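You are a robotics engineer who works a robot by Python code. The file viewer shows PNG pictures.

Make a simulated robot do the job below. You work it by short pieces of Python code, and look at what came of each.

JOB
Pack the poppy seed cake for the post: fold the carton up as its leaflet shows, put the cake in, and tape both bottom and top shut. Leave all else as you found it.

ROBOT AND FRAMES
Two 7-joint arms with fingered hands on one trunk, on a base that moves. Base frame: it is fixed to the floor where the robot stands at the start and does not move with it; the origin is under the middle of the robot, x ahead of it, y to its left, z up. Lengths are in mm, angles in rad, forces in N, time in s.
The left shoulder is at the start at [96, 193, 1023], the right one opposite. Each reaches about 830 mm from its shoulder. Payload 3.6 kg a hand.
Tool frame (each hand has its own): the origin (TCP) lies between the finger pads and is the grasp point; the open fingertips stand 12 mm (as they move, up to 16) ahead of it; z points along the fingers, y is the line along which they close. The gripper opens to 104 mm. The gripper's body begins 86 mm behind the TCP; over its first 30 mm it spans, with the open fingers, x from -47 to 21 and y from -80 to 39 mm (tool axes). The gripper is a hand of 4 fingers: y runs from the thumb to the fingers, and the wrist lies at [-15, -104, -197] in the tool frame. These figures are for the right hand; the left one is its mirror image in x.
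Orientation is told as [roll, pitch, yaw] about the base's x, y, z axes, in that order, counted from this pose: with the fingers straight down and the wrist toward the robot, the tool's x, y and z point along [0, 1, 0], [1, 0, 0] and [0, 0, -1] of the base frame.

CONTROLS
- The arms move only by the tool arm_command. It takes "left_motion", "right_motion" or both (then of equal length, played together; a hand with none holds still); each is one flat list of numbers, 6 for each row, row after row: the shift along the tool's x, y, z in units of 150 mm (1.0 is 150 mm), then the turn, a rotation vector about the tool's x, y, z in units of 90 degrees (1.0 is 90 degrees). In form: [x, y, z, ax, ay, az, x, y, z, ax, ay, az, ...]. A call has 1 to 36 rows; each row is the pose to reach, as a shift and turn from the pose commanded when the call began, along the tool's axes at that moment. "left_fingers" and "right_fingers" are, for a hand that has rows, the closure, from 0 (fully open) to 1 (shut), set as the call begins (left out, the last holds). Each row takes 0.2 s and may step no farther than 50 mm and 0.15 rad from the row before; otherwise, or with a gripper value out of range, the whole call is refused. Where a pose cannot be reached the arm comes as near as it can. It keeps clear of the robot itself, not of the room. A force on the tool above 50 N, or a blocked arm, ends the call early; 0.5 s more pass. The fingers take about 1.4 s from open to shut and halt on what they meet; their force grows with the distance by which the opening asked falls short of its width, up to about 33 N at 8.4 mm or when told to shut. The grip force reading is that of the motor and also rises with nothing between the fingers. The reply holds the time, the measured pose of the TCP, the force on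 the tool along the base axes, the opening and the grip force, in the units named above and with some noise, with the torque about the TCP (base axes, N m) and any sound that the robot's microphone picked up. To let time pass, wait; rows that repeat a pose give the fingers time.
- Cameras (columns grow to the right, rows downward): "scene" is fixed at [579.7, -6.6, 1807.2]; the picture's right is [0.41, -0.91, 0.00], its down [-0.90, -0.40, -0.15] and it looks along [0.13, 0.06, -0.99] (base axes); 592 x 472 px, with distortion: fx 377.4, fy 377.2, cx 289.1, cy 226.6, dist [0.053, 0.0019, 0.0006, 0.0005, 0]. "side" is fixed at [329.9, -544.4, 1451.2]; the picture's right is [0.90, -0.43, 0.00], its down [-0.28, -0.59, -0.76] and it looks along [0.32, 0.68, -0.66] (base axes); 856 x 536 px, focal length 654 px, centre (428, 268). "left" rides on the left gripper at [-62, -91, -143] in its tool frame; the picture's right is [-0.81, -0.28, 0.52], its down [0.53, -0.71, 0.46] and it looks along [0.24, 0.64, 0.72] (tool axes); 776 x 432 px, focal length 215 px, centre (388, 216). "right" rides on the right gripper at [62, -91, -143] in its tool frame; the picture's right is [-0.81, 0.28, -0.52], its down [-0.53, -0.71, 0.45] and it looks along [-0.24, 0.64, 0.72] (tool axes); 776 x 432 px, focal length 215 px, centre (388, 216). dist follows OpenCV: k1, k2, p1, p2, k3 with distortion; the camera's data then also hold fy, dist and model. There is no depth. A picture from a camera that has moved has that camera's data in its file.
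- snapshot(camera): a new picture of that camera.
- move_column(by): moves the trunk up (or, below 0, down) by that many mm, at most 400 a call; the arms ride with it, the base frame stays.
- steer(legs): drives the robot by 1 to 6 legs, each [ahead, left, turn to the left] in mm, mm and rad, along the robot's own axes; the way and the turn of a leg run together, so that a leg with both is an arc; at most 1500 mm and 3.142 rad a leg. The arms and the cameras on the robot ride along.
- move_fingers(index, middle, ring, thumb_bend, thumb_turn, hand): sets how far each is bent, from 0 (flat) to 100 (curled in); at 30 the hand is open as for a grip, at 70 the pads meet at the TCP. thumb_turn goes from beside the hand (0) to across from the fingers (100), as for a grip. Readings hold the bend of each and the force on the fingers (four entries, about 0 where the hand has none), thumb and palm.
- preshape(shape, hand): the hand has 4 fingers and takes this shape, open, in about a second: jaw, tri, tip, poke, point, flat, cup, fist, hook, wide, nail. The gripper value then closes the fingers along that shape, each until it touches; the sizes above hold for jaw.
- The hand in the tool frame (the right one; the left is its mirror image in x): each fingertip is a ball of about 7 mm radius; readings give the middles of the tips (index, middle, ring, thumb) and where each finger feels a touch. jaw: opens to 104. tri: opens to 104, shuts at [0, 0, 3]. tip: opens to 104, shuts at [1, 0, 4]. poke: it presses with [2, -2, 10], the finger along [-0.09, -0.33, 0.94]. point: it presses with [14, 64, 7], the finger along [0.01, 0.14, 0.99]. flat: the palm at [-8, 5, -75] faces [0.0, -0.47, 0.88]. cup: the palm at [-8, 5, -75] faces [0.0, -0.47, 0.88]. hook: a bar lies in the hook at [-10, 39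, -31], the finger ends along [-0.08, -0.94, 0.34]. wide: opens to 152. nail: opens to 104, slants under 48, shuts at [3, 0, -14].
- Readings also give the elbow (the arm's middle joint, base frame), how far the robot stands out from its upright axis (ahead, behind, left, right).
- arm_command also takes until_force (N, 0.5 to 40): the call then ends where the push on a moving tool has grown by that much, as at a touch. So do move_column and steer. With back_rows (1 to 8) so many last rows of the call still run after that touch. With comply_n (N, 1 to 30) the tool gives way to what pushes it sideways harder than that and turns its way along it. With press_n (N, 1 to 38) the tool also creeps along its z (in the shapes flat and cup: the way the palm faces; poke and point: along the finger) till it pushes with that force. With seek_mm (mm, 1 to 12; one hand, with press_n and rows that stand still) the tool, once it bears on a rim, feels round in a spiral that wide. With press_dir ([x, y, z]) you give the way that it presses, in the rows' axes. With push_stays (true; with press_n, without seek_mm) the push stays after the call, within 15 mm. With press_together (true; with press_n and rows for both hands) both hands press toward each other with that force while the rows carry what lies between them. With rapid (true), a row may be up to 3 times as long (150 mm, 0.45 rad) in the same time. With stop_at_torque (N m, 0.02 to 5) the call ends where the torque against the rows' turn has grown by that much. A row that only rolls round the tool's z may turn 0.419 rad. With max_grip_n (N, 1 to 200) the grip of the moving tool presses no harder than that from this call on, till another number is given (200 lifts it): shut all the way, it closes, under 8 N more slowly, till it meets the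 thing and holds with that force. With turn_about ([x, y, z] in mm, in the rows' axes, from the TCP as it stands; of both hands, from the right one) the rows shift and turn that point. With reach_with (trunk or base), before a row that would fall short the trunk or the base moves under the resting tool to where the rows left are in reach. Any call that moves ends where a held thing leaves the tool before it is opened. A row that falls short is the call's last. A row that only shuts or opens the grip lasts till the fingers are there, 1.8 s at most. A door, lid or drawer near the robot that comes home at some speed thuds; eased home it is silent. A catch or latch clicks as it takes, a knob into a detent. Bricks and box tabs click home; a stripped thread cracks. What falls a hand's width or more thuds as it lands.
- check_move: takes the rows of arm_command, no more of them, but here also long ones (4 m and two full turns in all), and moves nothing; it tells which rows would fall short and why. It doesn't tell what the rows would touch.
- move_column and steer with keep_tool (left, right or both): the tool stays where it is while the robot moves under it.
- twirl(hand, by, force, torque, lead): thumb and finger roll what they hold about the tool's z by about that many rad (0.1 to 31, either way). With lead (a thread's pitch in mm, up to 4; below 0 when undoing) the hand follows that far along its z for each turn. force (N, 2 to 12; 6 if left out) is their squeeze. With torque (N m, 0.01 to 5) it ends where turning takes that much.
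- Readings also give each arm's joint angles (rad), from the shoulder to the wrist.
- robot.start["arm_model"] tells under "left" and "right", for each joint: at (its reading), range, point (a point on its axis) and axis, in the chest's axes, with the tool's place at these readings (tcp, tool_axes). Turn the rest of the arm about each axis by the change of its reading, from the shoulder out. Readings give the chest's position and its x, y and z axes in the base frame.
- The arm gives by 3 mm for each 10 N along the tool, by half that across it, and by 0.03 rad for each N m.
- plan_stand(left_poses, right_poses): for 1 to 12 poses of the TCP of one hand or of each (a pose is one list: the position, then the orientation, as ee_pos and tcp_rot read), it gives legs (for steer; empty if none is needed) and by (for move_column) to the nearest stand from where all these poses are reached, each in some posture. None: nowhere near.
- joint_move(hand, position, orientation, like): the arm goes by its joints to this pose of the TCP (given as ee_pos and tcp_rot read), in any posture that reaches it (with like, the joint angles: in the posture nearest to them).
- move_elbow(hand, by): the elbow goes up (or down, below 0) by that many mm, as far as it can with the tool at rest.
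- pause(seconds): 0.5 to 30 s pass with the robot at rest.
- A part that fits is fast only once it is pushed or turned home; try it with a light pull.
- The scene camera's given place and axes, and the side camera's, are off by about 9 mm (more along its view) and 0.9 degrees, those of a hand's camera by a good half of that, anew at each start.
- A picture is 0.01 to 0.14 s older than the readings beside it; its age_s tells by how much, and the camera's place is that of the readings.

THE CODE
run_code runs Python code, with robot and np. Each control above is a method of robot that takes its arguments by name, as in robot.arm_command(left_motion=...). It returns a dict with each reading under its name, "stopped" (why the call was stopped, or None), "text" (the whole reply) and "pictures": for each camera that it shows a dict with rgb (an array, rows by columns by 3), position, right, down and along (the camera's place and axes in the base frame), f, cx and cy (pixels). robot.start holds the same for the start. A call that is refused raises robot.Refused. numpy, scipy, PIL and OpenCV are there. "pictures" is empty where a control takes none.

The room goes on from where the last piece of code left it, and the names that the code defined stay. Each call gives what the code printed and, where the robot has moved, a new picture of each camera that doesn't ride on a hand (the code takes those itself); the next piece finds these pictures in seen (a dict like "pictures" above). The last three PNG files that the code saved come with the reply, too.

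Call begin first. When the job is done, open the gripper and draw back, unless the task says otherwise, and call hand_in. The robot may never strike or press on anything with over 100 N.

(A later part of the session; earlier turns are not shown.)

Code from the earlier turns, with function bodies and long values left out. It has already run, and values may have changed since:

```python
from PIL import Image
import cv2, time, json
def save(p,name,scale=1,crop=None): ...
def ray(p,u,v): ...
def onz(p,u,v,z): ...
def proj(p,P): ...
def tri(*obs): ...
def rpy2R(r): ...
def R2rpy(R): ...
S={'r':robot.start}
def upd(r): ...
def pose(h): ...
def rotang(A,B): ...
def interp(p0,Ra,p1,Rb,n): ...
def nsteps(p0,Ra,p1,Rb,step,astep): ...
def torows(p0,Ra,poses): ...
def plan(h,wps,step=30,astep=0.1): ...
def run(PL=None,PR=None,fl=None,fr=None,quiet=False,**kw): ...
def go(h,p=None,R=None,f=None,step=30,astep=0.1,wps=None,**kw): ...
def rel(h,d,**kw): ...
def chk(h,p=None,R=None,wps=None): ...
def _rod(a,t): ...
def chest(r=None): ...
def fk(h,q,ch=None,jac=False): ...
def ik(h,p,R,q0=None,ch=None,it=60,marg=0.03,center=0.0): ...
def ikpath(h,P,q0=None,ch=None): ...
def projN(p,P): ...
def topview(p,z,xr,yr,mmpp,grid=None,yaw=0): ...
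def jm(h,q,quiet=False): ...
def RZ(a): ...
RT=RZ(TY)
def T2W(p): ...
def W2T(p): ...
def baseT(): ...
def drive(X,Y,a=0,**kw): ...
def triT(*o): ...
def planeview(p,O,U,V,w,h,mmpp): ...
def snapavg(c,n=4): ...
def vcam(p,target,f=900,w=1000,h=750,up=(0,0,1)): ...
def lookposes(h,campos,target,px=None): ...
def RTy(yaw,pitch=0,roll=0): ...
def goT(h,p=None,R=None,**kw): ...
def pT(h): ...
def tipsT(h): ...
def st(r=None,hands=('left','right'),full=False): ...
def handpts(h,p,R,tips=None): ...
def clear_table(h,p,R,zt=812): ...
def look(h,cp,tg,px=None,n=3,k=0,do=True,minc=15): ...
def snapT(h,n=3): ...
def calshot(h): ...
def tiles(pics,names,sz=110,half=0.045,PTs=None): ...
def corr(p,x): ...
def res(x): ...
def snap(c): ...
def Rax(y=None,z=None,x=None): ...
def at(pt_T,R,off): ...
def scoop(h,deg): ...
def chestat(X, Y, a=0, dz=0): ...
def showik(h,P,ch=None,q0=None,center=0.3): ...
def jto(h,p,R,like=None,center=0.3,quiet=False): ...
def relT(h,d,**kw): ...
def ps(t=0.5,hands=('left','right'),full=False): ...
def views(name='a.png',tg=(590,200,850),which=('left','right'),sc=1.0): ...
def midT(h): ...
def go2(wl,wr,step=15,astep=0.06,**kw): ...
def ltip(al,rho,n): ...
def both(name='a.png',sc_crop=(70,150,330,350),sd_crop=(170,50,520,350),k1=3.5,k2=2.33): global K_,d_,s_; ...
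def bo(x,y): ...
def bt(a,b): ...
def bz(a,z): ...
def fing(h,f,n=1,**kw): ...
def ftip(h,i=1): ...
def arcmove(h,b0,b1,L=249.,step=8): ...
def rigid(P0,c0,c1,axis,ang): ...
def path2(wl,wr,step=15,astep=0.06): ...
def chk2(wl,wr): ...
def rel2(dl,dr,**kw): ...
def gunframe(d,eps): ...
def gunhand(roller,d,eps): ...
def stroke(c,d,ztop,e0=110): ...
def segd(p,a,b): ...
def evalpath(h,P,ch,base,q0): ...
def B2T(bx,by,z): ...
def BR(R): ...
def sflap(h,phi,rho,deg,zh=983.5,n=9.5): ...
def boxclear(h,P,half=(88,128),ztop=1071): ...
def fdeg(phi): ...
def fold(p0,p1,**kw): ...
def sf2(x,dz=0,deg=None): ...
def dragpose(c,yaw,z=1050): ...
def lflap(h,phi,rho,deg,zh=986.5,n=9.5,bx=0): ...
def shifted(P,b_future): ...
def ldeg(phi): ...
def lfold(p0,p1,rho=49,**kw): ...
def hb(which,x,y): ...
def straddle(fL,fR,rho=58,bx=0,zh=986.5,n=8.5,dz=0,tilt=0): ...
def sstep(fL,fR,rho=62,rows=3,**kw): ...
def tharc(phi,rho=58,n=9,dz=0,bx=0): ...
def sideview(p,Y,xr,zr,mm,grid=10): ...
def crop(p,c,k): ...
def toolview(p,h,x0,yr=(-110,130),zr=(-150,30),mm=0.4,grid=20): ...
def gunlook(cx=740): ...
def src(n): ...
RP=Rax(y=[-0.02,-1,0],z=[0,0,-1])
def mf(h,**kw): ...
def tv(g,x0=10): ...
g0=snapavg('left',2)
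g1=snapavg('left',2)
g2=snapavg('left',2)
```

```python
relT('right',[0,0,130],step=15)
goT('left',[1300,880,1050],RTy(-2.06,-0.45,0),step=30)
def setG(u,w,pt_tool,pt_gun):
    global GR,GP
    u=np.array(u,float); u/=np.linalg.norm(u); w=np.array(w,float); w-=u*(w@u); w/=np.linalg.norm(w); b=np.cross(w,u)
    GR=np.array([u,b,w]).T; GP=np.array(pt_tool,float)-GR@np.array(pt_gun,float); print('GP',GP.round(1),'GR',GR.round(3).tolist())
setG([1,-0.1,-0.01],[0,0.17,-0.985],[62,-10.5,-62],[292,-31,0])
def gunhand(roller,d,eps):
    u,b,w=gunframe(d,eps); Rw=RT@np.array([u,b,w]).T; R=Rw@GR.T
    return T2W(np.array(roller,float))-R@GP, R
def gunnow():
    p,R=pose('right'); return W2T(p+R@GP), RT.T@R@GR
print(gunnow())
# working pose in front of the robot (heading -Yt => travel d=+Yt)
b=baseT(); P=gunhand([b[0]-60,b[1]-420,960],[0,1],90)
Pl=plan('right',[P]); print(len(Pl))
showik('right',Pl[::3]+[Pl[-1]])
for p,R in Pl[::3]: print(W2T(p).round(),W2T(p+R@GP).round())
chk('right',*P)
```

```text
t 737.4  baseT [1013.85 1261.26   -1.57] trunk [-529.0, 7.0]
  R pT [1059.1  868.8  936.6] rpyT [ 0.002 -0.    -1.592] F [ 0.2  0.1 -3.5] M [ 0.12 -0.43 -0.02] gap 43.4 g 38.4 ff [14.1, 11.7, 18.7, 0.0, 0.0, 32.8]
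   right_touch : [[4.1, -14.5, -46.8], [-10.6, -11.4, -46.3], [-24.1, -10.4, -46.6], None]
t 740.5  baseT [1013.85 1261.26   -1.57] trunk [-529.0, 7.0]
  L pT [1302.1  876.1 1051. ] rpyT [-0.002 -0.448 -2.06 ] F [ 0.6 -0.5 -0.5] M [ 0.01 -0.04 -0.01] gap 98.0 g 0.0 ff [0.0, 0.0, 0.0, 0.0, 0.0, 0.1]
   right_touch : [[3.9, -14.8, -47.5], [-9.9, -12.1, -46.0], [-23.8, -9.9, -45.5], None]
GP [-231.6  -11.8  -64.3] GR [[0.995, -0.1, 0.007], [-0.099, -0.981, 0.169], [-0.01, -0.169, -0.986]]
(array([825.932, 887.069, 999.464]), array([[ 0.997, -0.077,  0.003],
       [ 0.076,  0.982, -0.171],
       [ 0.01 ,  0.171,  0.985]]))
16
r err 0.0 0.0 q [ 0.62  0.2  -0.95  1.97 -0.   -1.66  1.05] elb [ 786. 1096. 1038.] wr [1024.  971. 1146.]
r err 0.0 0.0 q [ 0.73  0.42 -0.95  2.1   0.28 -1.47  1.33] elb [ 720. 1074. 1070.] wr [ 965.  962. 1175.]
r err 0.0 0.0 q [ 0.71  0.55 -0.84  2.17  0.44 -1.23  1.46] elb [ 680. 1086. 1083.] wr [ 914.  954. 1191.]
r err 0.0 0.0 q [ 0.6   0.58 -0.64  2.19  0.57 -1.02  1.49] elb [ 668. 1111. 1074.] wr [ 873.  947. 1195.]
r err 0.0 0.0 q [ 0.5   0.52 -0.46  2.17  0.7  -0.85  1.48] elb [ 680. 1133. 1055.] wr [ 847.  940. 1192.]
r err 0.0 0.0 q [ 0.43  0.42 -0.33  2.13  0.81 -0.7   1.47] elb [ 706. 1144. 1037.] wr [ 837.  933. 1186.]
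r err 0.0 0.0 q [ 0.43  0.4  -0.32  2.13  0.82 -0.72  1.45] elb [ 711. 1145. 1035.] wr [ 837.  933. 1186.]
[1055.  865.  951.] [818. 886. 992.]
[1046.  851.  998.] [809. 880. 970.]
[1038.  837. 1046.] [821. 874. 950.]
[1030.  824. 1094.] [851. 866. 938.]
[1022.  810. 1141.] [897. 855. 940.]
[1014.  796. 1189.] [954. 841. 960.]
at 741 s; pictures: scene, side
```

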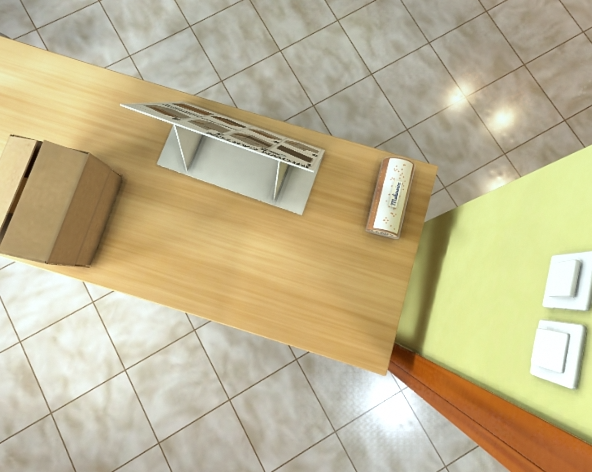

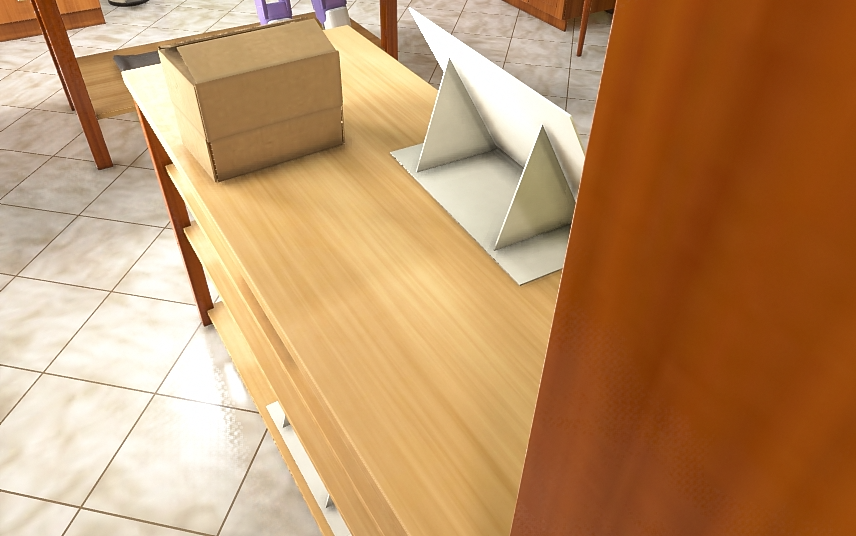

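```python
go('right',*P,astep=0.08,step=25); ps(hands=('right',))
gr=snapavg('right',3); save(gr,'b.png')
for cp in ([1180,800,1050],[1180,860,1060],[1150,760,1080]):
  for px in ((560,160),(600,240),(520,330)):
    o=lookposes('left',T2W(cp),T2W([954,820,1030]),px)
    if o:
        x=o[0]; print(cp,px,round(x[0],2),W2T(x[1]).round(),x[3].round(2),W2T(x[4][3]).round(),W2T(x[4][5]).round())
gl=snapavg('left',3); save(gl,'a.png')
```

```text
t 747.4  baseT [1013.85 1261.26   -1.57] trunk [-529.0, 7.0]
  R pT [1014.2  795.4 1188.1] rpyT [ 1.558  0.098 -1.741] F [ 0.2  0.7 -4.5] M [ 0.03 -0.25  0.02] gap 44.4 g 26.3 ff [9.0, 8.3, 13.0, 0.0, 0.0, 23.0]
   right_touch : [[3.6, -11.7, -46.7], [-10.0, -10.8, -47.4], [-23.8, -10.5, -47.4], None]
t 747.9  baseT [1013.85 1261.26   -1.57] trunk [-529.0, 7.0]
  R pT [1014.3  795.5 1187.9] rpyT [ 1.556  0.096 -1.742] F [-0.2 -0.  -4. ] M [ 0.02 -0.28 -0.02] gap 44.4 g 26.6 ff [9.1, 8.4, 13.1, 0.0, 0.0, 22.9]
   right_touch : [[4.7, -11.9, -47.1], [-9.9, -10.4, -47.0], [-23.3, -9.6, -47.6], None]
[1180, 800, 1050] (560, 160) 0.76 [1046.  693.  993.] [ 0.9   0.27 -0.46  0.85  1.94 -1.08 -1.25] [1281. 1028. 1101.] [1256.  743. 1053.]
[1180, 800, 1050] (600, 240) 0.91 [1046.  689. 1004.] [ 0.84  0.23 -0.35  0.8   2.05 -1.05 -1.1 ] [1269. 1037. 1088.] [1259.  755. 1021.]
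[1180, 800, 1050] (520, 330) 1.31 [1020.  716. 1054.] [ 0.95  0.11 -0.3   0.49  2.3  -1.38 -1.17] [1235. 1010. 1109.] [1234.  745.  995.]
[1180, 860, 1060] (560, 160) 0.54 [1081.  721. 1001.] [ 0.61  0.48 -0.45  1.42  1.78 -0.69 -0.91] [1341. 1105. 1065.] [1268.  825. 1068.]
[1180, 860, 1060] (600, 240) 0.75 [1080.  714. 1025.] [ 0.53  0.36 -0.29  1.38  1.97 -0.69 -0.99] [1311. 1119. 1043.] [1269.  833. 1040.]
[1180, 860, 1060] (520, 330) 1.15 [1044.  742. 1075.] [ 0.58  0.22 -0.21  1.19  2.26 -1.03 -1.16] [1270. 1098. 1041.] [1249.  811. 1017.]
[1150, 760, 1080] (560, 160) 0.85 [1013.  687.  988.] [ 1.27  0.05 -0.56  0.19  1.83 -1.29 -1.38] [1210.  960. 1193.] [1213.  690. 1088.]
[1150, 760, 1080] (600, 240) 0.9 [1010.  681.  998.] [ 1.16  0.09 -0.46  0.31  1.91 -1.22 -1.11] [1224.  974. 1164.] [1224.  704. 1059.]
[1150, 760, 1080] (520, 330) 1.32 [ 990.  711. 1012.] [ 1.05  0.08 -0.42  0.39  2.03 -1.26 -0.69] [1222.  992. 1133.] [1213.  726. 1018.]
at 750 s; pictures: scene, side, b.png, a.png
```

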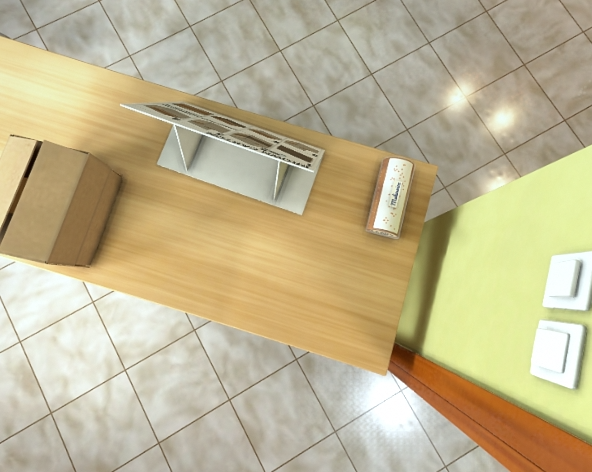

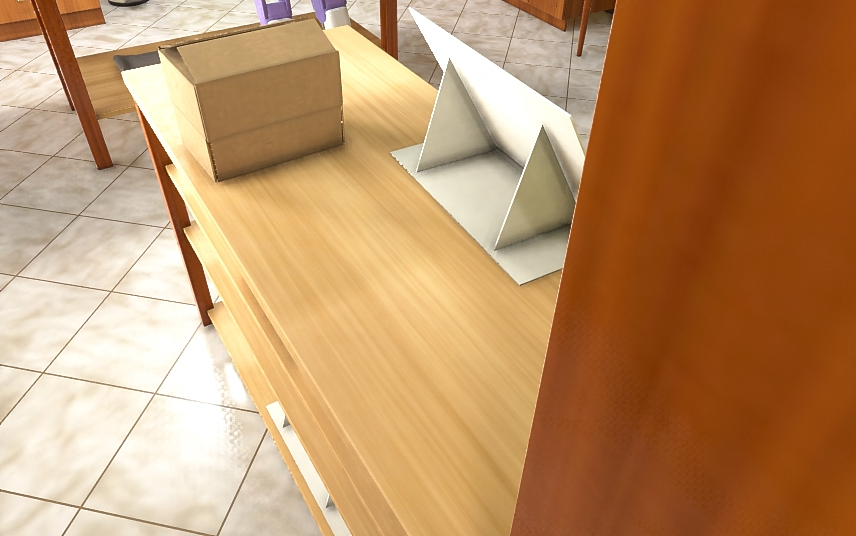

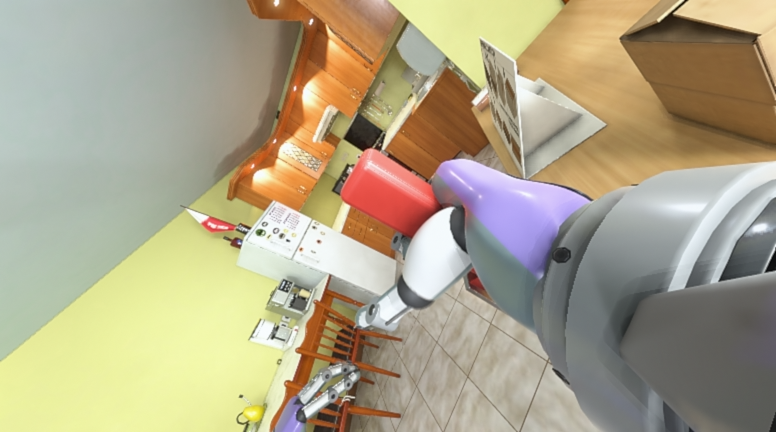

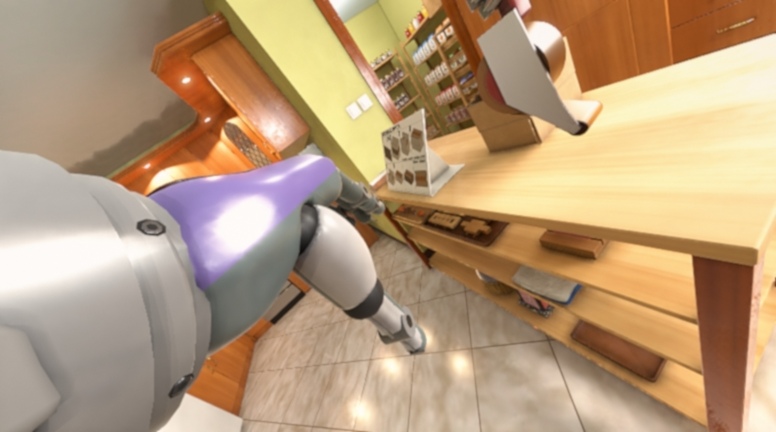

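```python
mf('right',index=100,middle=100,ring=100); ps(hands=('right',))
def lookL(cp,tg,px,k=0,n=3):
    o=lookposes('left',T2W(cp),T2W(tg),px); x=o[k]; print('rot',round(x[0],2),'tcp',W2T(x[1]).round())
    go('left',x[1],x[2],quiet=True); robot.pause(seconds=0.6); upd(robot.pause(seconds=0.5)); return snapavg('left',n)
g1=lookL([1230,850,1080],[954,820,1060],(560,200))
save(g1,'b.png')
def gunview(g,w0,ur=(-30,310),br=(-130,40),mm=0.4,grid=20):
    p,R=pose('right'); Rg=R@GR; O=p+R@GP+Rg@np.array([ur[0],br[0],w0])
    im=planeview(g,O,Rg[:,0],Rg[:,1],ur[1]-ur[0],br[1]-br[0],mm).copy()
    for y in range(ur[0]-ur[0]%grid+grid,ur[1],grid): c=int((y-ur[0])/mm); im[::4,c]=(0,0,255); cv2.putText(im,str(y),(c,10),0,0.35,(0,0,255),1)
    for z in range(br[0]-br[0]%grid+grid,br[1],grid): c=int((z-br[0])/mm); im[c,::4]=(0,0,255); cv2.putText(im,str(z),(2,c),0,0.35,(0,0,255),1)
    return im
Image.fromarray(np.vstack([gunview(g1,-29,mm=0.3),gunview(g1,-15,mm=0.3)])).save('a.png')
```

```text
bend [93.0, 94.0, 95.0, 34.0, 100.0] ff [10.1, 11.0, 20.2, 0.0, 0.1, 29.2] tips [[4.1, -15.4, -43.7], [-8.5, -15.8, -46.2], [-23.5, -17.4, -53.6], [0.0, -51.4, 2.5]] F [-0.6  0.4 -4.1] M [0.06, -0.25, 0.0] [[4.7, -10.5, -46.1], [-9.3, -9.7, -47.5], [-24.0, -10.3, -47.5], None]
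t 753.9  baseT [1013.85 1261.26   -1.57] trunk [-529.0, 7.0]
  R pT [1014.3  795.5 1187.9] rpyT [ 1.556  0.096 -1.742] F [ 0.2 -0.1 -4. ] M [ 0.04 -0.27 -0.02] gap 45.1 g 35.6 ff [9.8, 10.9, 20.3, 0.0, 0.0, 29.1]
   right_touch : [[3.7, -11.3, -46.2], [-8.7, -9.7, -47.2], [-23.4, -10.0, -47.6], None]
rot 0.75 tcp [1111.  722. 1035.]
at 758 s; pictures: scene, side, b.png, a.png
```

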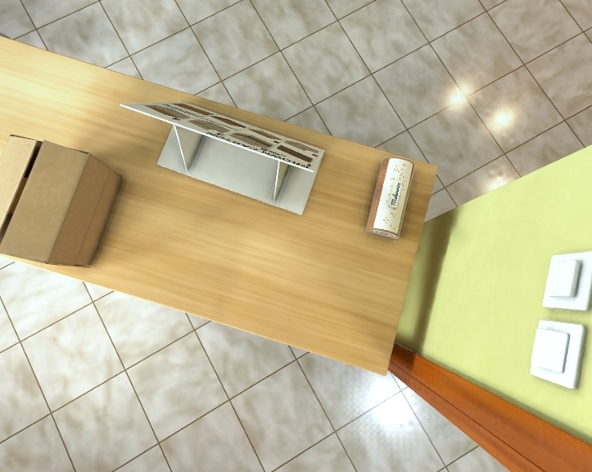

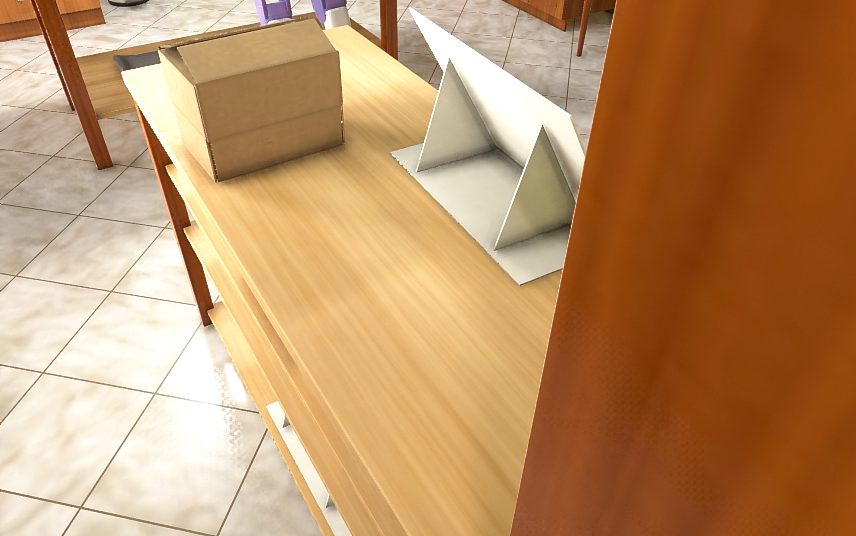

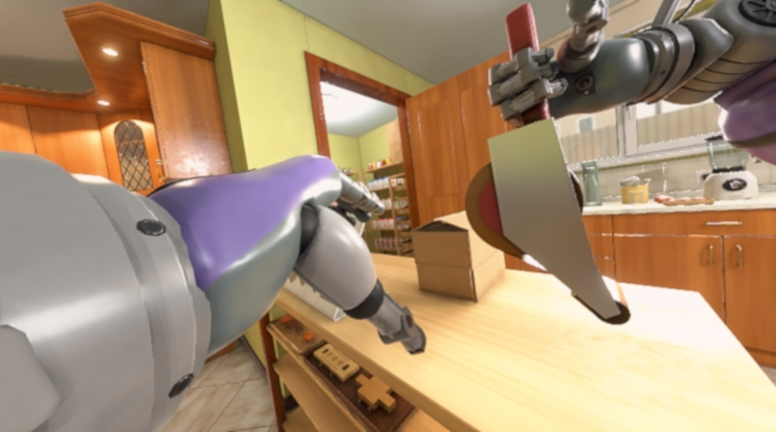

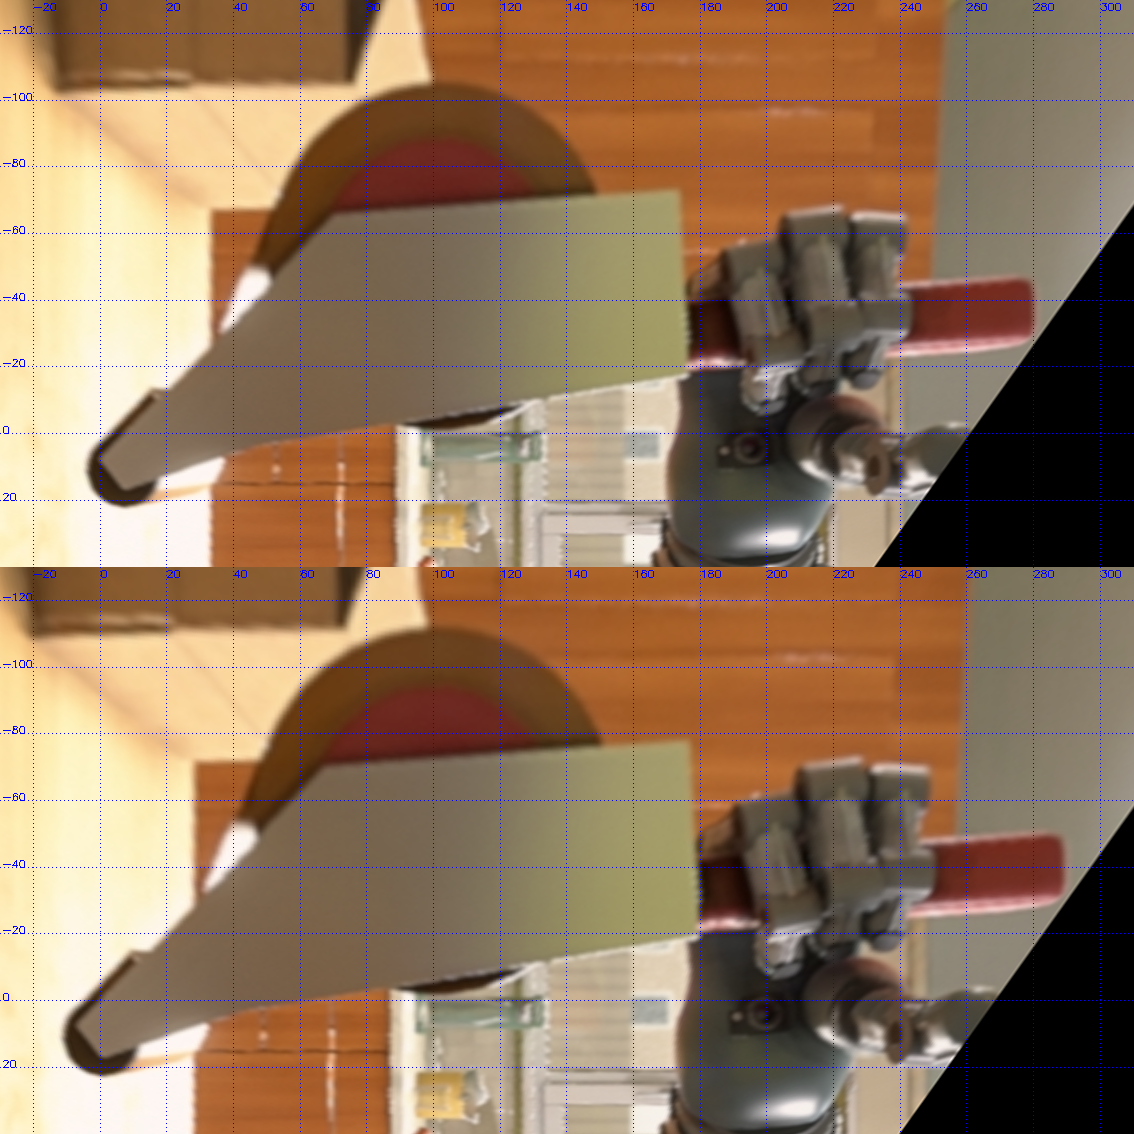

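```python
RLs=Rax(y=[0,-1,0],z=[-1,0,0])
goT('left',[1120,785,1070],RLs)
upd(robot.preshape(shape='wide',hand='left'))
print(S['r']['left_fingertips'],S['r']['left_finger_gap'])
r=goT('left',[1000,785,1068],RLs,step=15,until_force=3)
ps()
g=snapavg('left',2); save(g,'a.png'); save(snap('right'),'b.png')
```

```text
t 763.3  baseT [1013.85 1261.26   -1.57] trunk [-529.0, 7.0]
  L pT [1119.5  784.  1070.5] rpyT [-1.573  0.007 -1.574] F [ 0.3 -1.   0.4] M [-0.02  0.01 -0.02] gap 98.0 g 0.0 ff [0.0, 0.1, 0.0, 0.0, 0.1, 0.0]
   right_touch : [[3.4, -11.4, -46.3], [-9.3, -10.3, -47.5], [-24.0, -10.5, -46.9], None]
[[-5.5, 80.6, -11.0], [11.1, 81.7, -12.5], [26.1, 80.1, -15.4], [-4.5, -83.9, -14.6]] 122.6
t 769.5  baseT [1013.85 1261.26   -1.57] trunk [-529.0, 7.0]
  L pT [1001.8  783.5 1066.4] rpyT [-1.572  0.003 -1.572] F [ 1.2 -0.1  0.4] M [ 0.03 -0.02  0.  ] gap 151.9 g 0.0 ff [0.1, 0.1, 0.0, 0.0, 0.1, 0.1]
   right_touch : [[4.3, -11.2, -46.0], [-8.7, -9.5, -47.1], [-24.5, -10.0, -47.3], None]
t 770.0  baseT [1013.85 1261.26   -1.57] trunk [-529.0, 7.0]
  L pT [1001.8  783.8 1066.5] rpyT [-1.572  0.003 -1.572] F [ 0.1 -0.3  0.3] M [-0.03  0.    0.01] gap 151.9 g 0.0 ff [0.0, 0.0, 0.0, 0.1, 0.0, 0.0]
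  R pT [1014.6  795.8 1187.8] rpyT [ 1.556  0.096 -1.742] F [ 0.1  0.2 -4.1] M [ 0.03 -0.24 -0.02] gap 45.2 g 35.1 ff [9.8, 10.7, 20.2, 0.0, 0.0, 29.1]
   right_touch : [[4.3, -11.2, -46.0], [-8.8, -10.9, -46.3], [-24.6, -10.2, -47.3], None]
at 770 s; pictures: scene, side, a.png, b.png
```

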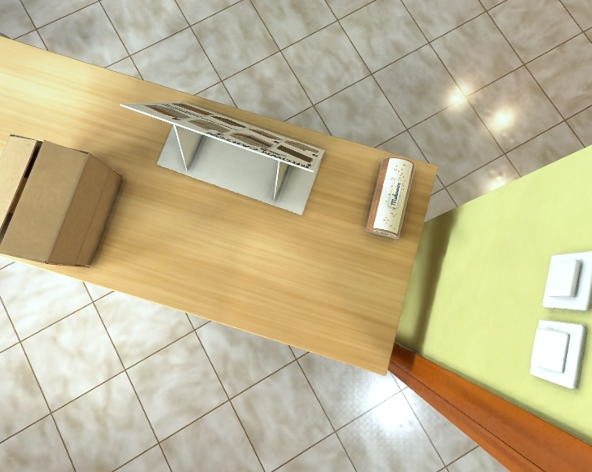

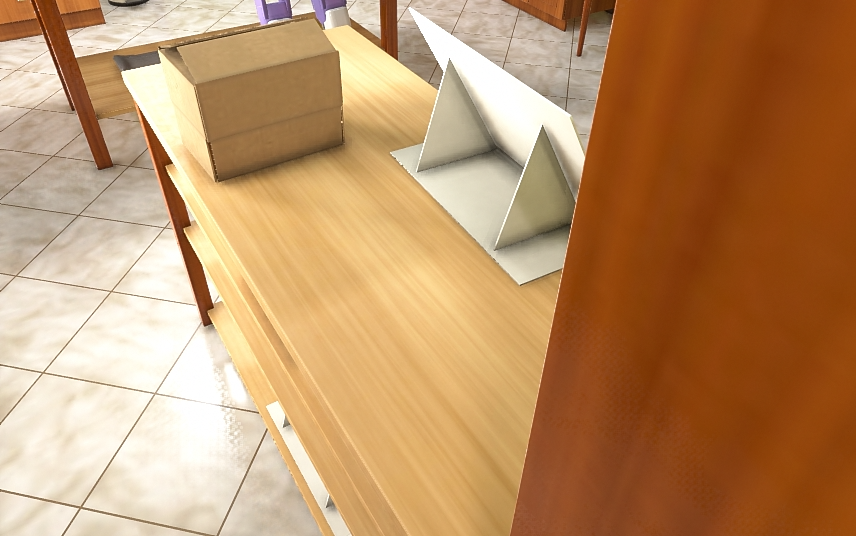

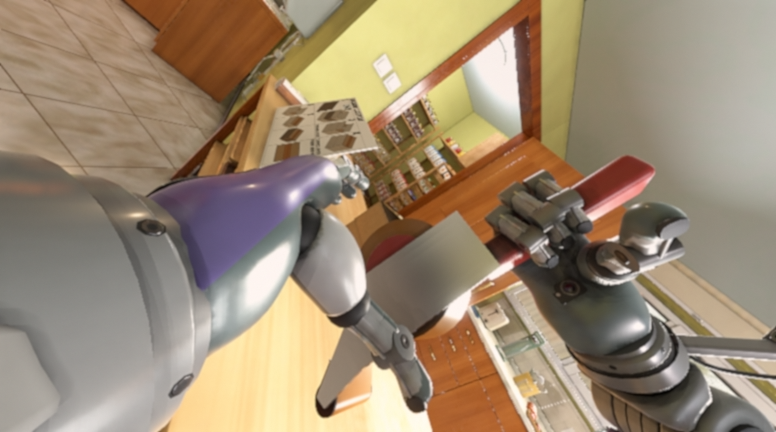

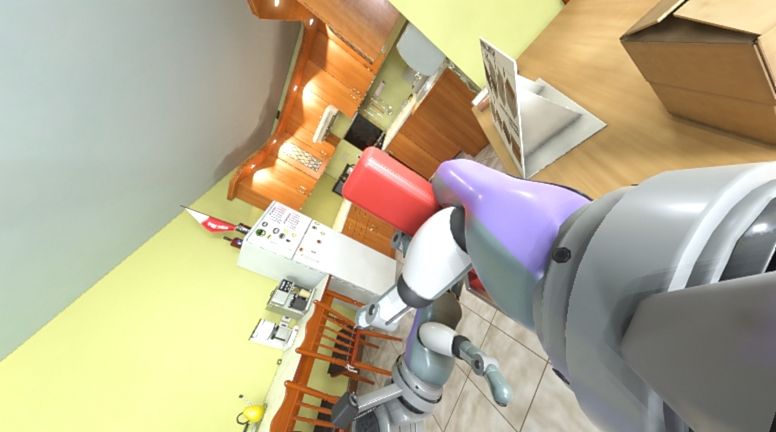

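```python
g2=g
r=goT('left',[958,785,1070],RLs,step=10,until_force=2)
ps()
def Mgrip():
    r=S['r']; p,R=pose('right'); F=np.array(r['right_mean force']); M=np.array(r['right_moment'])
    c=R@np.array([-10,-3,-61.]); Mg=M-np.cross(c,F)/1000; Rg=R@GR
    return (Rg.T@F).round(1),(Rg.T@Mg).round(2)
ims=[]
def gv(g): return gunview(g,-29,ur=(-30,200),br=(-90,40),mm=0.4)
ims.append(gv(snapavg('left',2))); print(Mgrip())
r=relT('left',[0,-35,0],step=5,until_force=2.5); ps(); print(Mgrip())
ims.append(gv(snapavg('left',2)))
if r['stopped']:
    for i in range(4):
        relT('left',[0,-3,0],quiet=True); upd(robot.pause(seconds=0.6)); print(pT('left').round(1),pT('right').round(1),Mgrip(),S['r']['right_finger forces'],S['r']['left_finger forces'])
        ims.append(gv(snapavg('left',2)))
        if abs(Mgrip()[0][1])>7: break
while len(ims)%2: ims.append(ims[-1]*0)
Image.fromarray(np.vstack([np.hstack(ims[i:i+2]) for i in range(0,len(ims),2)])).save('a.png')
```

```text
t 772.2  baseT [1013.85 1261.26   -1.57] trunk [-529.0, 7.0]
  L pT [ 956.7  784.9 1070.1] rpyT [-1.572 -0.003 -1.574] F [ 0.7 -0.2 -0.1] M [-0.01  0.04  0.  ] gap 151.9 g 0.0 ff [0.1, 0.1, 0.1, 0.0, 0.0, 0.0]
   right_touch : [[3.7, -10.7, -45.7], [-8.8, -10.3, -46.4], [-24.2, -10.1, -46.9], None]
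t 772.7  baseT [1013.85 1261.26   -1.57] trunk [-529.0, 7.0]
  L pT [ 957.1  784.9 1070. ] rpyT [-1.572 -0.002 -1.574] F [ 0.1  0.3 -0.3] M [-0.01 -0.01  0.01] gap 151.9 g 0.0 ff [0.0, 0.0, 0.0, 0.1, 0.0, 0.1]
  R pT [1014.6  795.8 1187.7] rpyT [ 1.556  0.096 -1.742] F [ 0.5 -0.2 -4.3] M [ 0.03 -0.26  0.03] gap 45.6 g 34.8 ff [9.7, 10.6, 20.1, 0.0, 0.0, 29.0]
   right_touch : [[3.6, -11.7, -46.1], [-8.6, -10.2, -46.4], [-24.0, -10.3, -47.0], None]
(array([-4.3, -0.2, -0.5]), array([ 0.03,  0.01, -0.09]))
t 774.5 STOP: stopped in row 7 (left hand): the force on the tool changed by as much as was asked; the commanded pose now lies on the row's line, as far along as th baseT [1013.85 1261.26   -1.57] trunk [-529.0, 7.0]
  L pT [ 956.5  765.  1070.8] rpyT [-1.569 -0.002 -1.574] F [1.9 1.1 0.7] M [ 0.02 -0.   -0.05] gap 152.0 g 0.0 ff [0.0, 0.1, 0.1, 0.0, 1.1, 0.0]
   left_touch : [None, None, None, [1.3, -68.1, -16.7]]
   right_touch : [[3.7, -11.1, -46.3], [-9.5, -9.9, -47.6], [-23.1, -8.6, -48.1], None]
t 775.1  baseT [1013.85 1261.26   -1.57] trunk [-529.0, 7.0]
  L pT [ 956.9  764.7 1070.8] rpyT [-1.57  -0.001 -1.568] F [1.1 0.3 0.1] M [-0.02 -0.02 -0.05] gap 151.9 g 0.0 ff [0.1, 0.0, 0.1, 0.0, 1.4, 0.1]
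  R pT [1013.8  795.9 1187.1] rpyT [ 1.548  0.086 -1.739] F [-0.8 -1.2 -4.1] M [-0.04 -0.13  0.1 ] gap 45.5 g 36.5 ff [9.8, 10.6, 21.6, 0.0, 0.0, 30.2]
   left_touch : [None, None, None, [0.8, -68.3, -17.1]]
   right_touch : [[4.0, -11.3, -46.7], [-8.3, -9.6, -47.2], [-24.1, -8.7, -47.6], None]
(array([-4.2, -1.1,  0.8]), array([ 0.02,  0.11, -0.02]))
[ 957.   764.  1070.6] [1013.7  795.8 1187.2] (array([-4.2, -1.2,  1.2]), array([0.01, 0.13, 0.14])) [10.4, 10.6, 21.9, 0.1, 0.1, 30.5] [0.1, 0.1, 0.0, 0.0, 2.1, 0.0]
[ 957.9  760.8 1069.9] [1013.5  795.6 1187.1] (array([-4. , -2.8,  1.5]), array([-0.04,  0.15,  0.16])) [10.9, 10.6, 22.2, 0.0, 0.0, 30.7] [0.0, 0.1, 0.1, 0.1, 3.0, 0.0]
[ 957.4  758.  1070.9] [1013.5  795.4 1187.7] (array([-4. , -3.4,  2.2]), array([-0.02,  0.19,  0.28])) [11.5, 10.5, 22.8, 0.0, 0.1, 31.0] [0.1, 0.0, 0.0, 0.0, 3.8, 0.0]
[ 958.1  753.8 1069.9] [1013.   795.  1187.7] (array([-4. , -4.2,  2.9]), array([-0.02,  0.25,  0.42])) [12.1, 10.5, 23.7, 0.0, 0.1, 31.2] [0.0, 0.0, 0.1, 0.0, 4.9, 0.1]
at 780 s; pictures: scene, side, a.png
```

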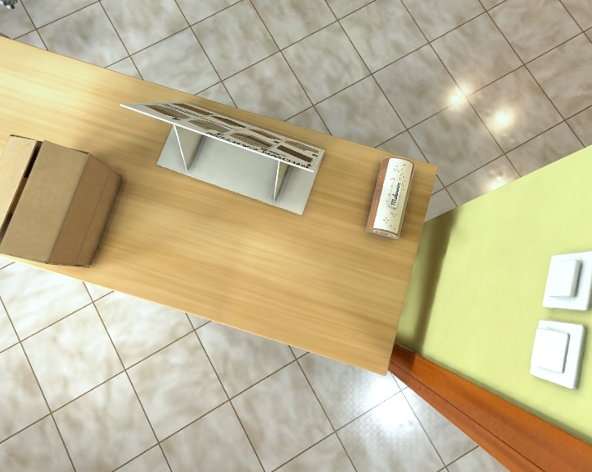

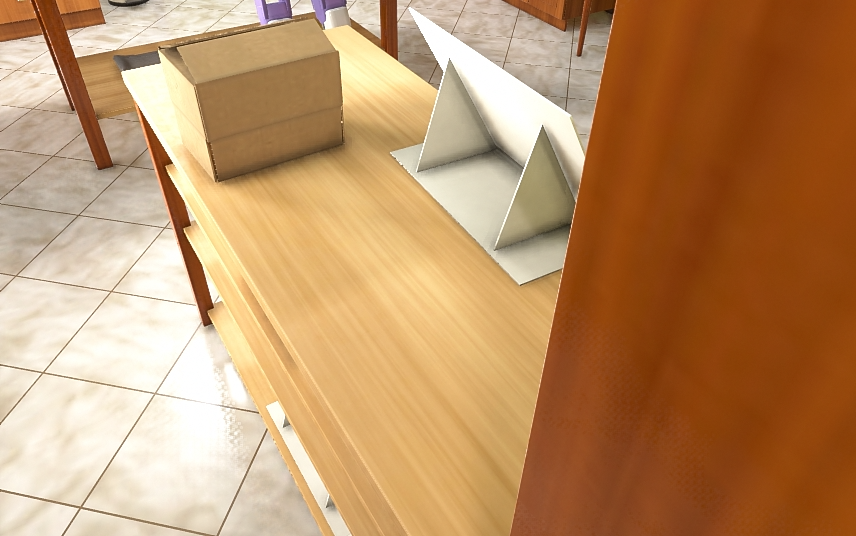

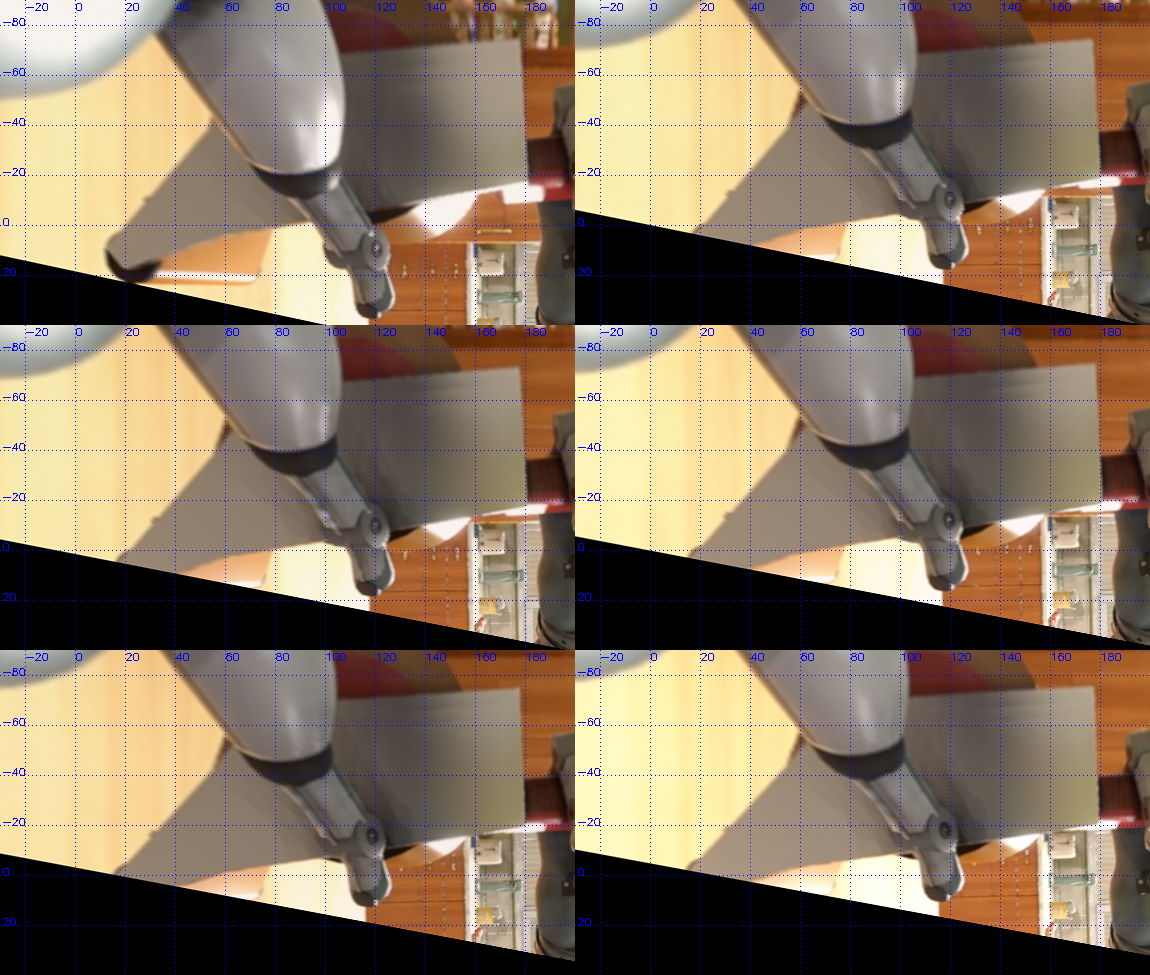

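```python
ims=[]
for i in range(4):
    relT('left',[0,-4,0],quiet=True); upd(robot.pause(seconds=0.6)); print(pT('left').round(1),pT('right').round(1),Mgrip(),S['r']['right_finger forces'],S['r']['left_finger forces'])
    ims.append(gv(snapavg('left',2)))
    if abs(Mgrip()[0][1])>8: break
goT('left',[957,785,1070],RLs,step=5); upd(robot.pause(seconds=0.6)); print(Mgrip(),S['r']['right_finger forces'])
ims.append(gv(snapavg('left',2)))
while len(ims)%2: ims.append(ims[-1]*0)
Image.fromarray(np.vstack([np.hstack(ims[i:i+2]) for i in range(0,len(ims),2)])).save('a.png')
```

```text
[ 958.7  750.  1071. ] [1012.9  795.2 1187.5] (array([-3.5, -4.9,  3.2]), array([-0.06,  0.31,  0.37])) [11.8, 10.4, 24.0, 0.0, 0.1, 31.4] [0.0, 0.1, 0.1, 0.0, 5.2, 0.0]
[ 958.5  747.3 1070.3] [1012.5  794.9 1187.7] (array([-3.7, -5.7,  4.1]), array([0.01, 0.46, 0.58])) [12.5, 10.5, 25.5, 0.0, 0.0, 31.8] [0.0, 0.0, 0.0, 0.0, 6.9, 0.0]
[ 956.6  743.  1070. ] [1012.2  794.6 1187.8] (array([-4.2, -6.7,  4.8]), array([-0.08,  0.47,  0.64])) [12.8, 10.6, 26.9, 0.0, 0.0, 31.9] [0.1, 0.1, 0.0, 0.1, 7.7, 0.0]
[ 958.7  736.9 1071.2] [1012.2  794.  1186.7] (array([-3.8, -3. ,  4.7]), array([-0.01,  0.5 ,  0.22])) [11.0, 10.1, 23.0, 0.0, 0.1, 32.7] [0.1, 0.0, 0.0, 0.1, 5.2, 0.0]
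t 786.8  baseT [1013.85 1261.26   -1.57] trunk [-529.0, 7.0]
  L pT [ 952.5  785.  1069.2] rpyT [-1.57  -0.002 -1.568] F [ 0.9  0.1 -0.1] M [ 0.03 -0.    0.01] gap 151.6 g 0.0 ff [0.0, 0.0, 0.1, 0.0, 0.0, 0.0]
   right_touch : [[3.9, -10.0, -45.4], [-8.8, -9.7, -46.5], [-24.5, -10.4, -47.7], None]
(array([-4.1, -0.2, -0.2]), array([ 0.03, -0.04, -0.1 ])) [11.0, 9.2, 23.0, 0.0, 0.0, 28.2]
at 787 s; pictures: scene, side, a.png
```

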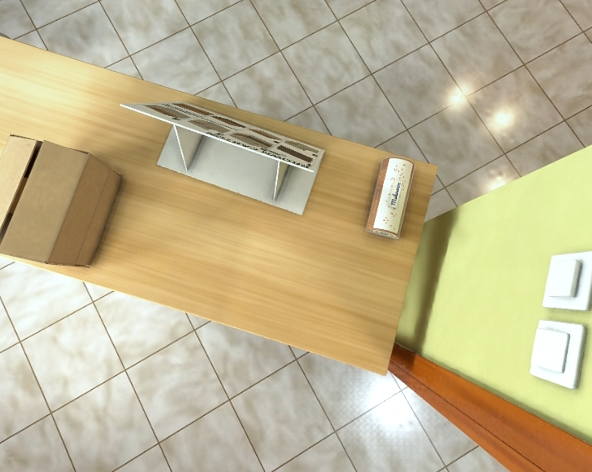

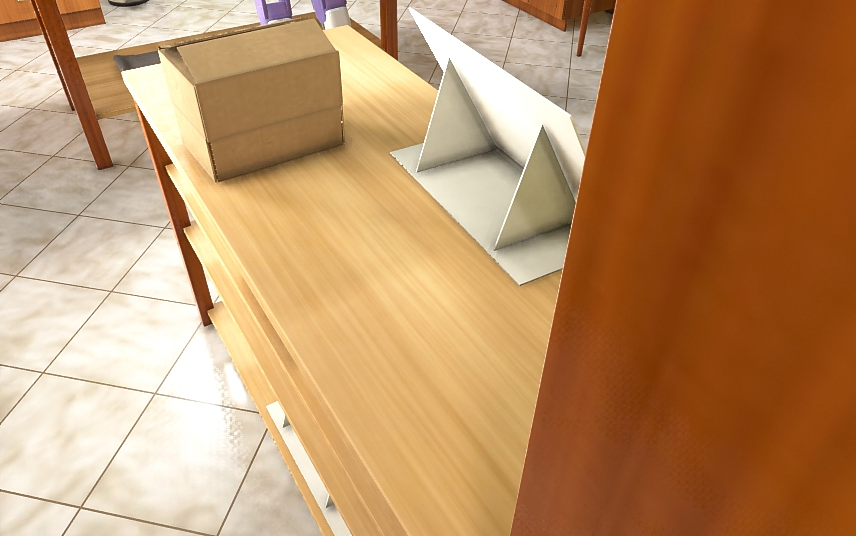

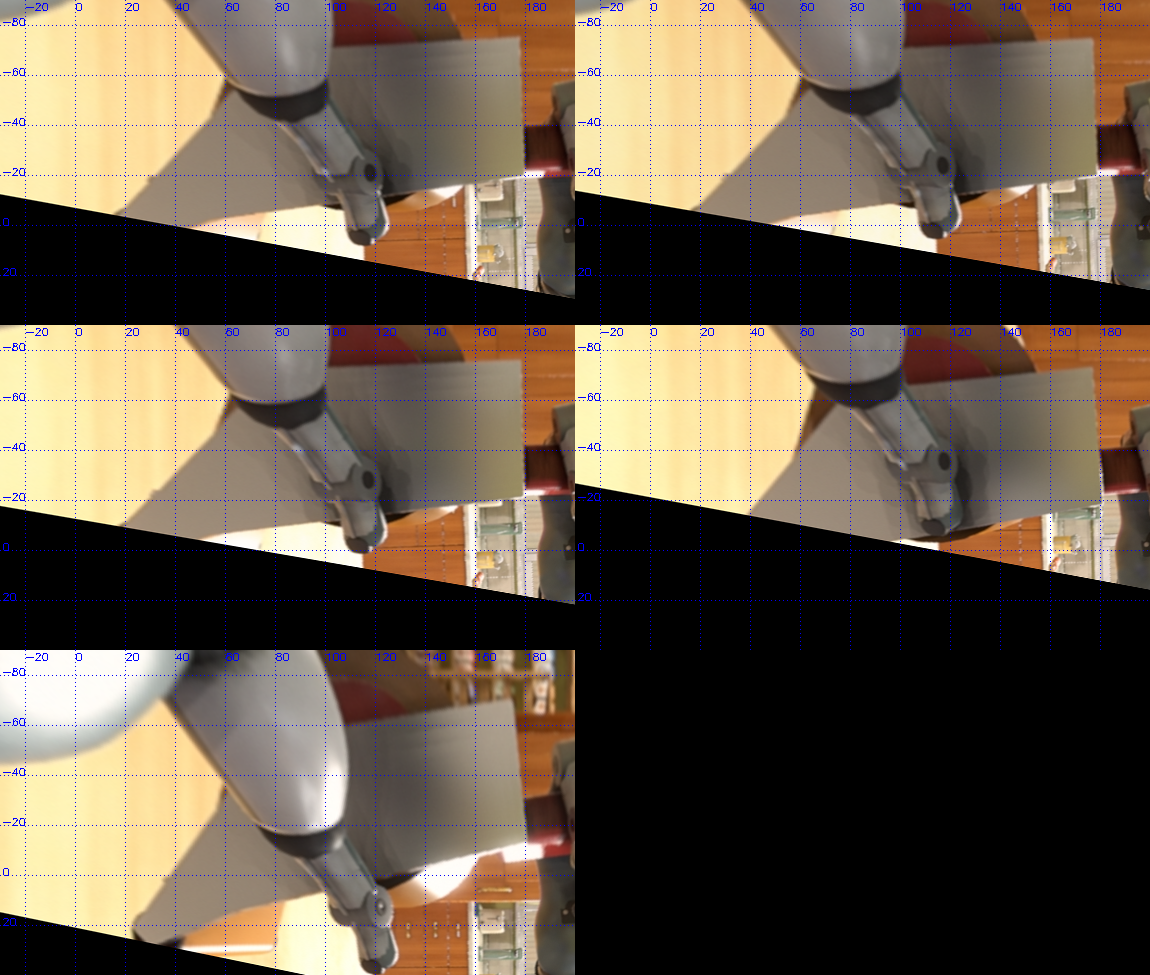

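```python
goT('left',[1130,785,1070],RLs,step=25)
upd(robot.preshape(shape='jaw',hand='left'))
upd(robot.pause(seconds=0.6))
for turn in (100,80,60,40):
    for bend in (30,50,70,85,100):
        r=upd(robot.move_fingers(hand='left',thumb_bend=bend,thumb_turn=turn))
        r=upd(robot.pause(seconds=0.5))
        print(turn,bend,r['left_bend'],r['left_fingertips'][3],r['left_finger forces'][4])
```

```text
t 789.4  baseT [1013.85 1261.26   -1.57] trunk [-529.0, 7.0]
  L pT [1131.9  787.9 1071.7] rpyT [-1.57  -0.002 -1.568] F [-0.   0.8  0.1] M [0.02 0.02 0.01] gap 151.9 g 0.0 ff [0.0, 0.0, 0.0, 0.0, 0.0, 0.0]
   right_touch : [[4.1, -10.2, -45.9], [-9.1, -9.8, -46.9], [-24.1, -10.5, -47.7], None]
100 30 [30.0, 30.0, 30.0, 35.0, 97.0] [0.3, -60.4, 0.9] 0.0
100 50 [30.0, 30.0, 30.0, 51.0, 99.0] [1.2, -34.1, 4.2] 0.1
100 70 [30.0, 30.0, 30.0, 73.0, 100.0] [-0.4, -7.8, 3.5] 0.0
100 85 [30.0, 30.0, 30.0, 97.0, 73.0] [-14.3, 16.6, -9.4] 0.0
100 100 [30.0, 30.0, 30.0, 100.0, 37.0] [-31.1, 37.1, -39.0] 0.1
80 30 [30.0, 30.0, 30.0, 34.0, 82.0] [-31.0, -61.4, -1.9] 0.0
80 50 [30.0, 30.0, 30.0, 55.0, 83.0] [-27.7, -35.7, 0.9] 0.0
80 70 [30.0, 30.0, 30.0, 73.0, 86.0] [-25.0, -10.8, 3.1] 0.0
80 85 [30.0, 30.0, 30.0, 100.0, 54.0] [-30.4, 14.8, -12.3] 0.1
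80 100 [30.0, 30.0, 30.0, 100.0, 36.0] [-30.8, 37.2, -39.0] 0.0
60 30 [30.0, 30.0, 30.0, 30.0, 59.0] [-58.6, -58.7, -12.9] 0.1
60 50 [30.0, 30.0, 30.0, 58.0, 71.0] [-57.1, -32.3, -9.4] 0.0
60 70 [30.0, 30.0, 30.0, 76.0, 45.0] [-49.5, -9.1, -5.9] 0.0
60 85 [30.0, 30.0, 30.0, 100.0, 28.0] [-49.4, 18.3, -21.2] 0.1
60 100 [30.0, 30.0, 30.0, 100.0, 35.0] [-32.1, 37.2, -40.4] 0.0
40 30 [30.0, 30.0, 30.0, 29.0, 40.0] [-83.5, -52.3, -31.4] 0.1
40 50 [30.0, 30.0, 30.0, 42.0, 33.0] [-76.6, -27.5, -24.4] 0.0
40 70 [30.0, 30.0, 30.0, 78.0, 26.0] [-68.6, -3.4, -20.2] 0.0
40 85 [30.0, 30.0, 30.0, 91.0, 32.0] [-51.4, 20.7, -26.9] 0.0
40 100 [30.0, 30.0, 30.0, 100.0, 34.0] [-32.6, 38.1, -40.5] 0.0
at 823 s; pictures: scene, side
```

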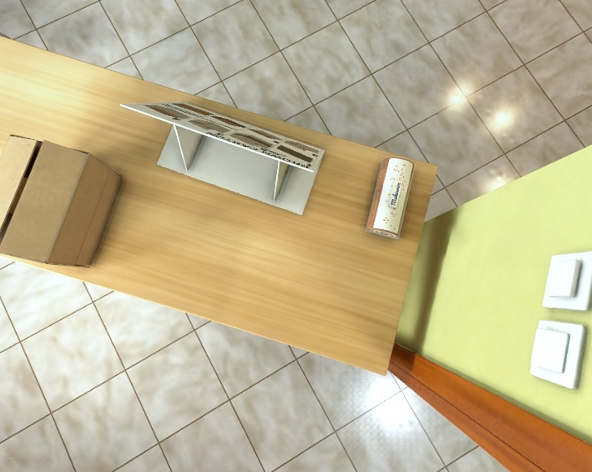

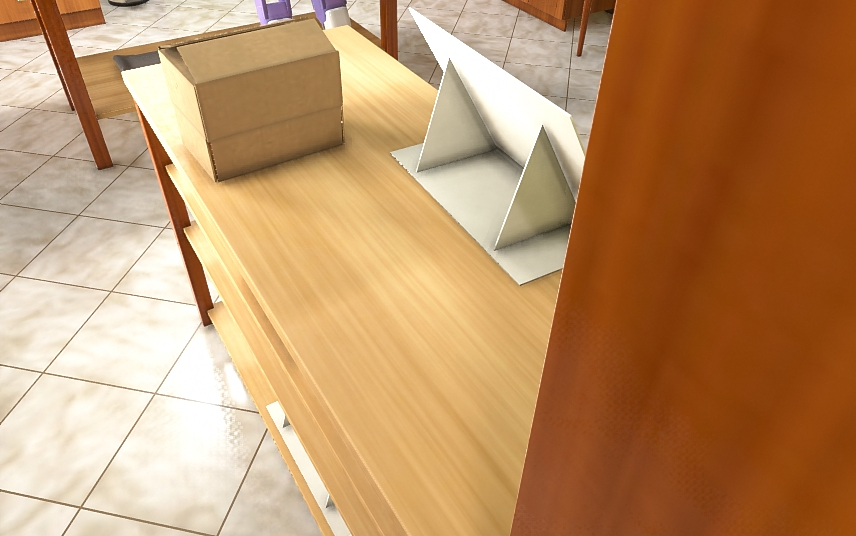

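```python
upd(robot.preshape(shape='jaw',hand='left'))
goT('left',[1090,790,1010],RLs,step=25,quiet=True)
relT('right',[0,0,-80],step=15,quiet=True); upd(robot.pause(seconds=0.6))
def gv2(g): return gunview(g,-20,ur=(-30,310),br=(-100,70),mm=0.45)
ims=[gv2(snapavg('left',2))]
mf('right',thumb_bend=35,thumb_turn=72)
mf('right',thumb_bend=55,thumb_turn=72); ims.append(gv2(snapavg('left',2)))
mf('right',thumb_bend=68,thumb_turn=72); ims.append(gv2(snapavg('left',2)))
ps(hands=('right',))
g=snapavg('left',2); ims.append(gv2(g))
Image.fromarray(np.vstack([np.hstack(ims[i:i+2]) for i in range(0,len(ims),2)])).save('a.png'); save(snap('right'),'b.png')
```

```text
bend [93.0, 94.0, 95.0, 34.0, 77.0] ff [11.3, 9.1, 22.9, 0.0, 0.1, 27.8] tips [[3.8, -14.4, -44.3], [-8.6, -14.6, -46.9], [-24.3, -17.4, -55.1], [38.6, -55.2, -2.0]] F [-0.4  0.4 -3.5] M [0.07, -0.26, 0.02] [[4.3, -8.3, -46.1], [-9.3, -9.1, -47.0], [-24.0, -9.0, -48.6], None]
bend [93.0, 94.0, 95.0, 43.0, 79.0] ff [11.3, 9.1, 22.9, 0.0, 0.0, 27.7] tips [[3.8, -14.4, -44.3], [-8.6, -14.6, -46.9], [-24.3, -17.4, -55.1], [37.7, -29.1, -1.9]] F [-0.5 -0.4 -3.8] M [0.05, -0.23, -0.02] [[4.0, -9.6, -46.1], [-8.4, -9.1, -47.9], [-23.7, -9.4, -47.2], None]
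bend [93.0, 94.0, 95.0, 38.0, 77.0] ff [11.1, 9.2, 22.9, 0.0, 0.1, 27.7] tips [[3.8, -14.4, -44.3], [-8.6, -14.6, -46.9], [-24.3, -17.4, -55.1], [33.8, -9.8, -1.7]] F [ 0.  -1.4 -4.6] M [0.04, -0.28, 0.04] [[4.6, -9.2, -45.5], [-8.6, -8.6, -47.5], [-24.1, -8.8, -47.7], None]
t 831.6  baseT [1013.85 1261.26   -1.57] trunk [-529.0, 7.0]
  R pT [1015.3  795.6 1109. ] rpyT [ 1.554  0.087 -1.742] F [ 0.3  0.1 -4. ] M [ 0.03 -0.27  0.04] gap 37.3 g 35.4 ff [11.2, 9.0, 23.0, 0.0, 0.0, 27.9]
   right_touch : [[3.9, -8.7, -44.9], [-9.0, -8.1, -46.8], [-23.8, -9.0, -47.6], None]
at 833 s; pictures: scene, side, a.png, b.png
```

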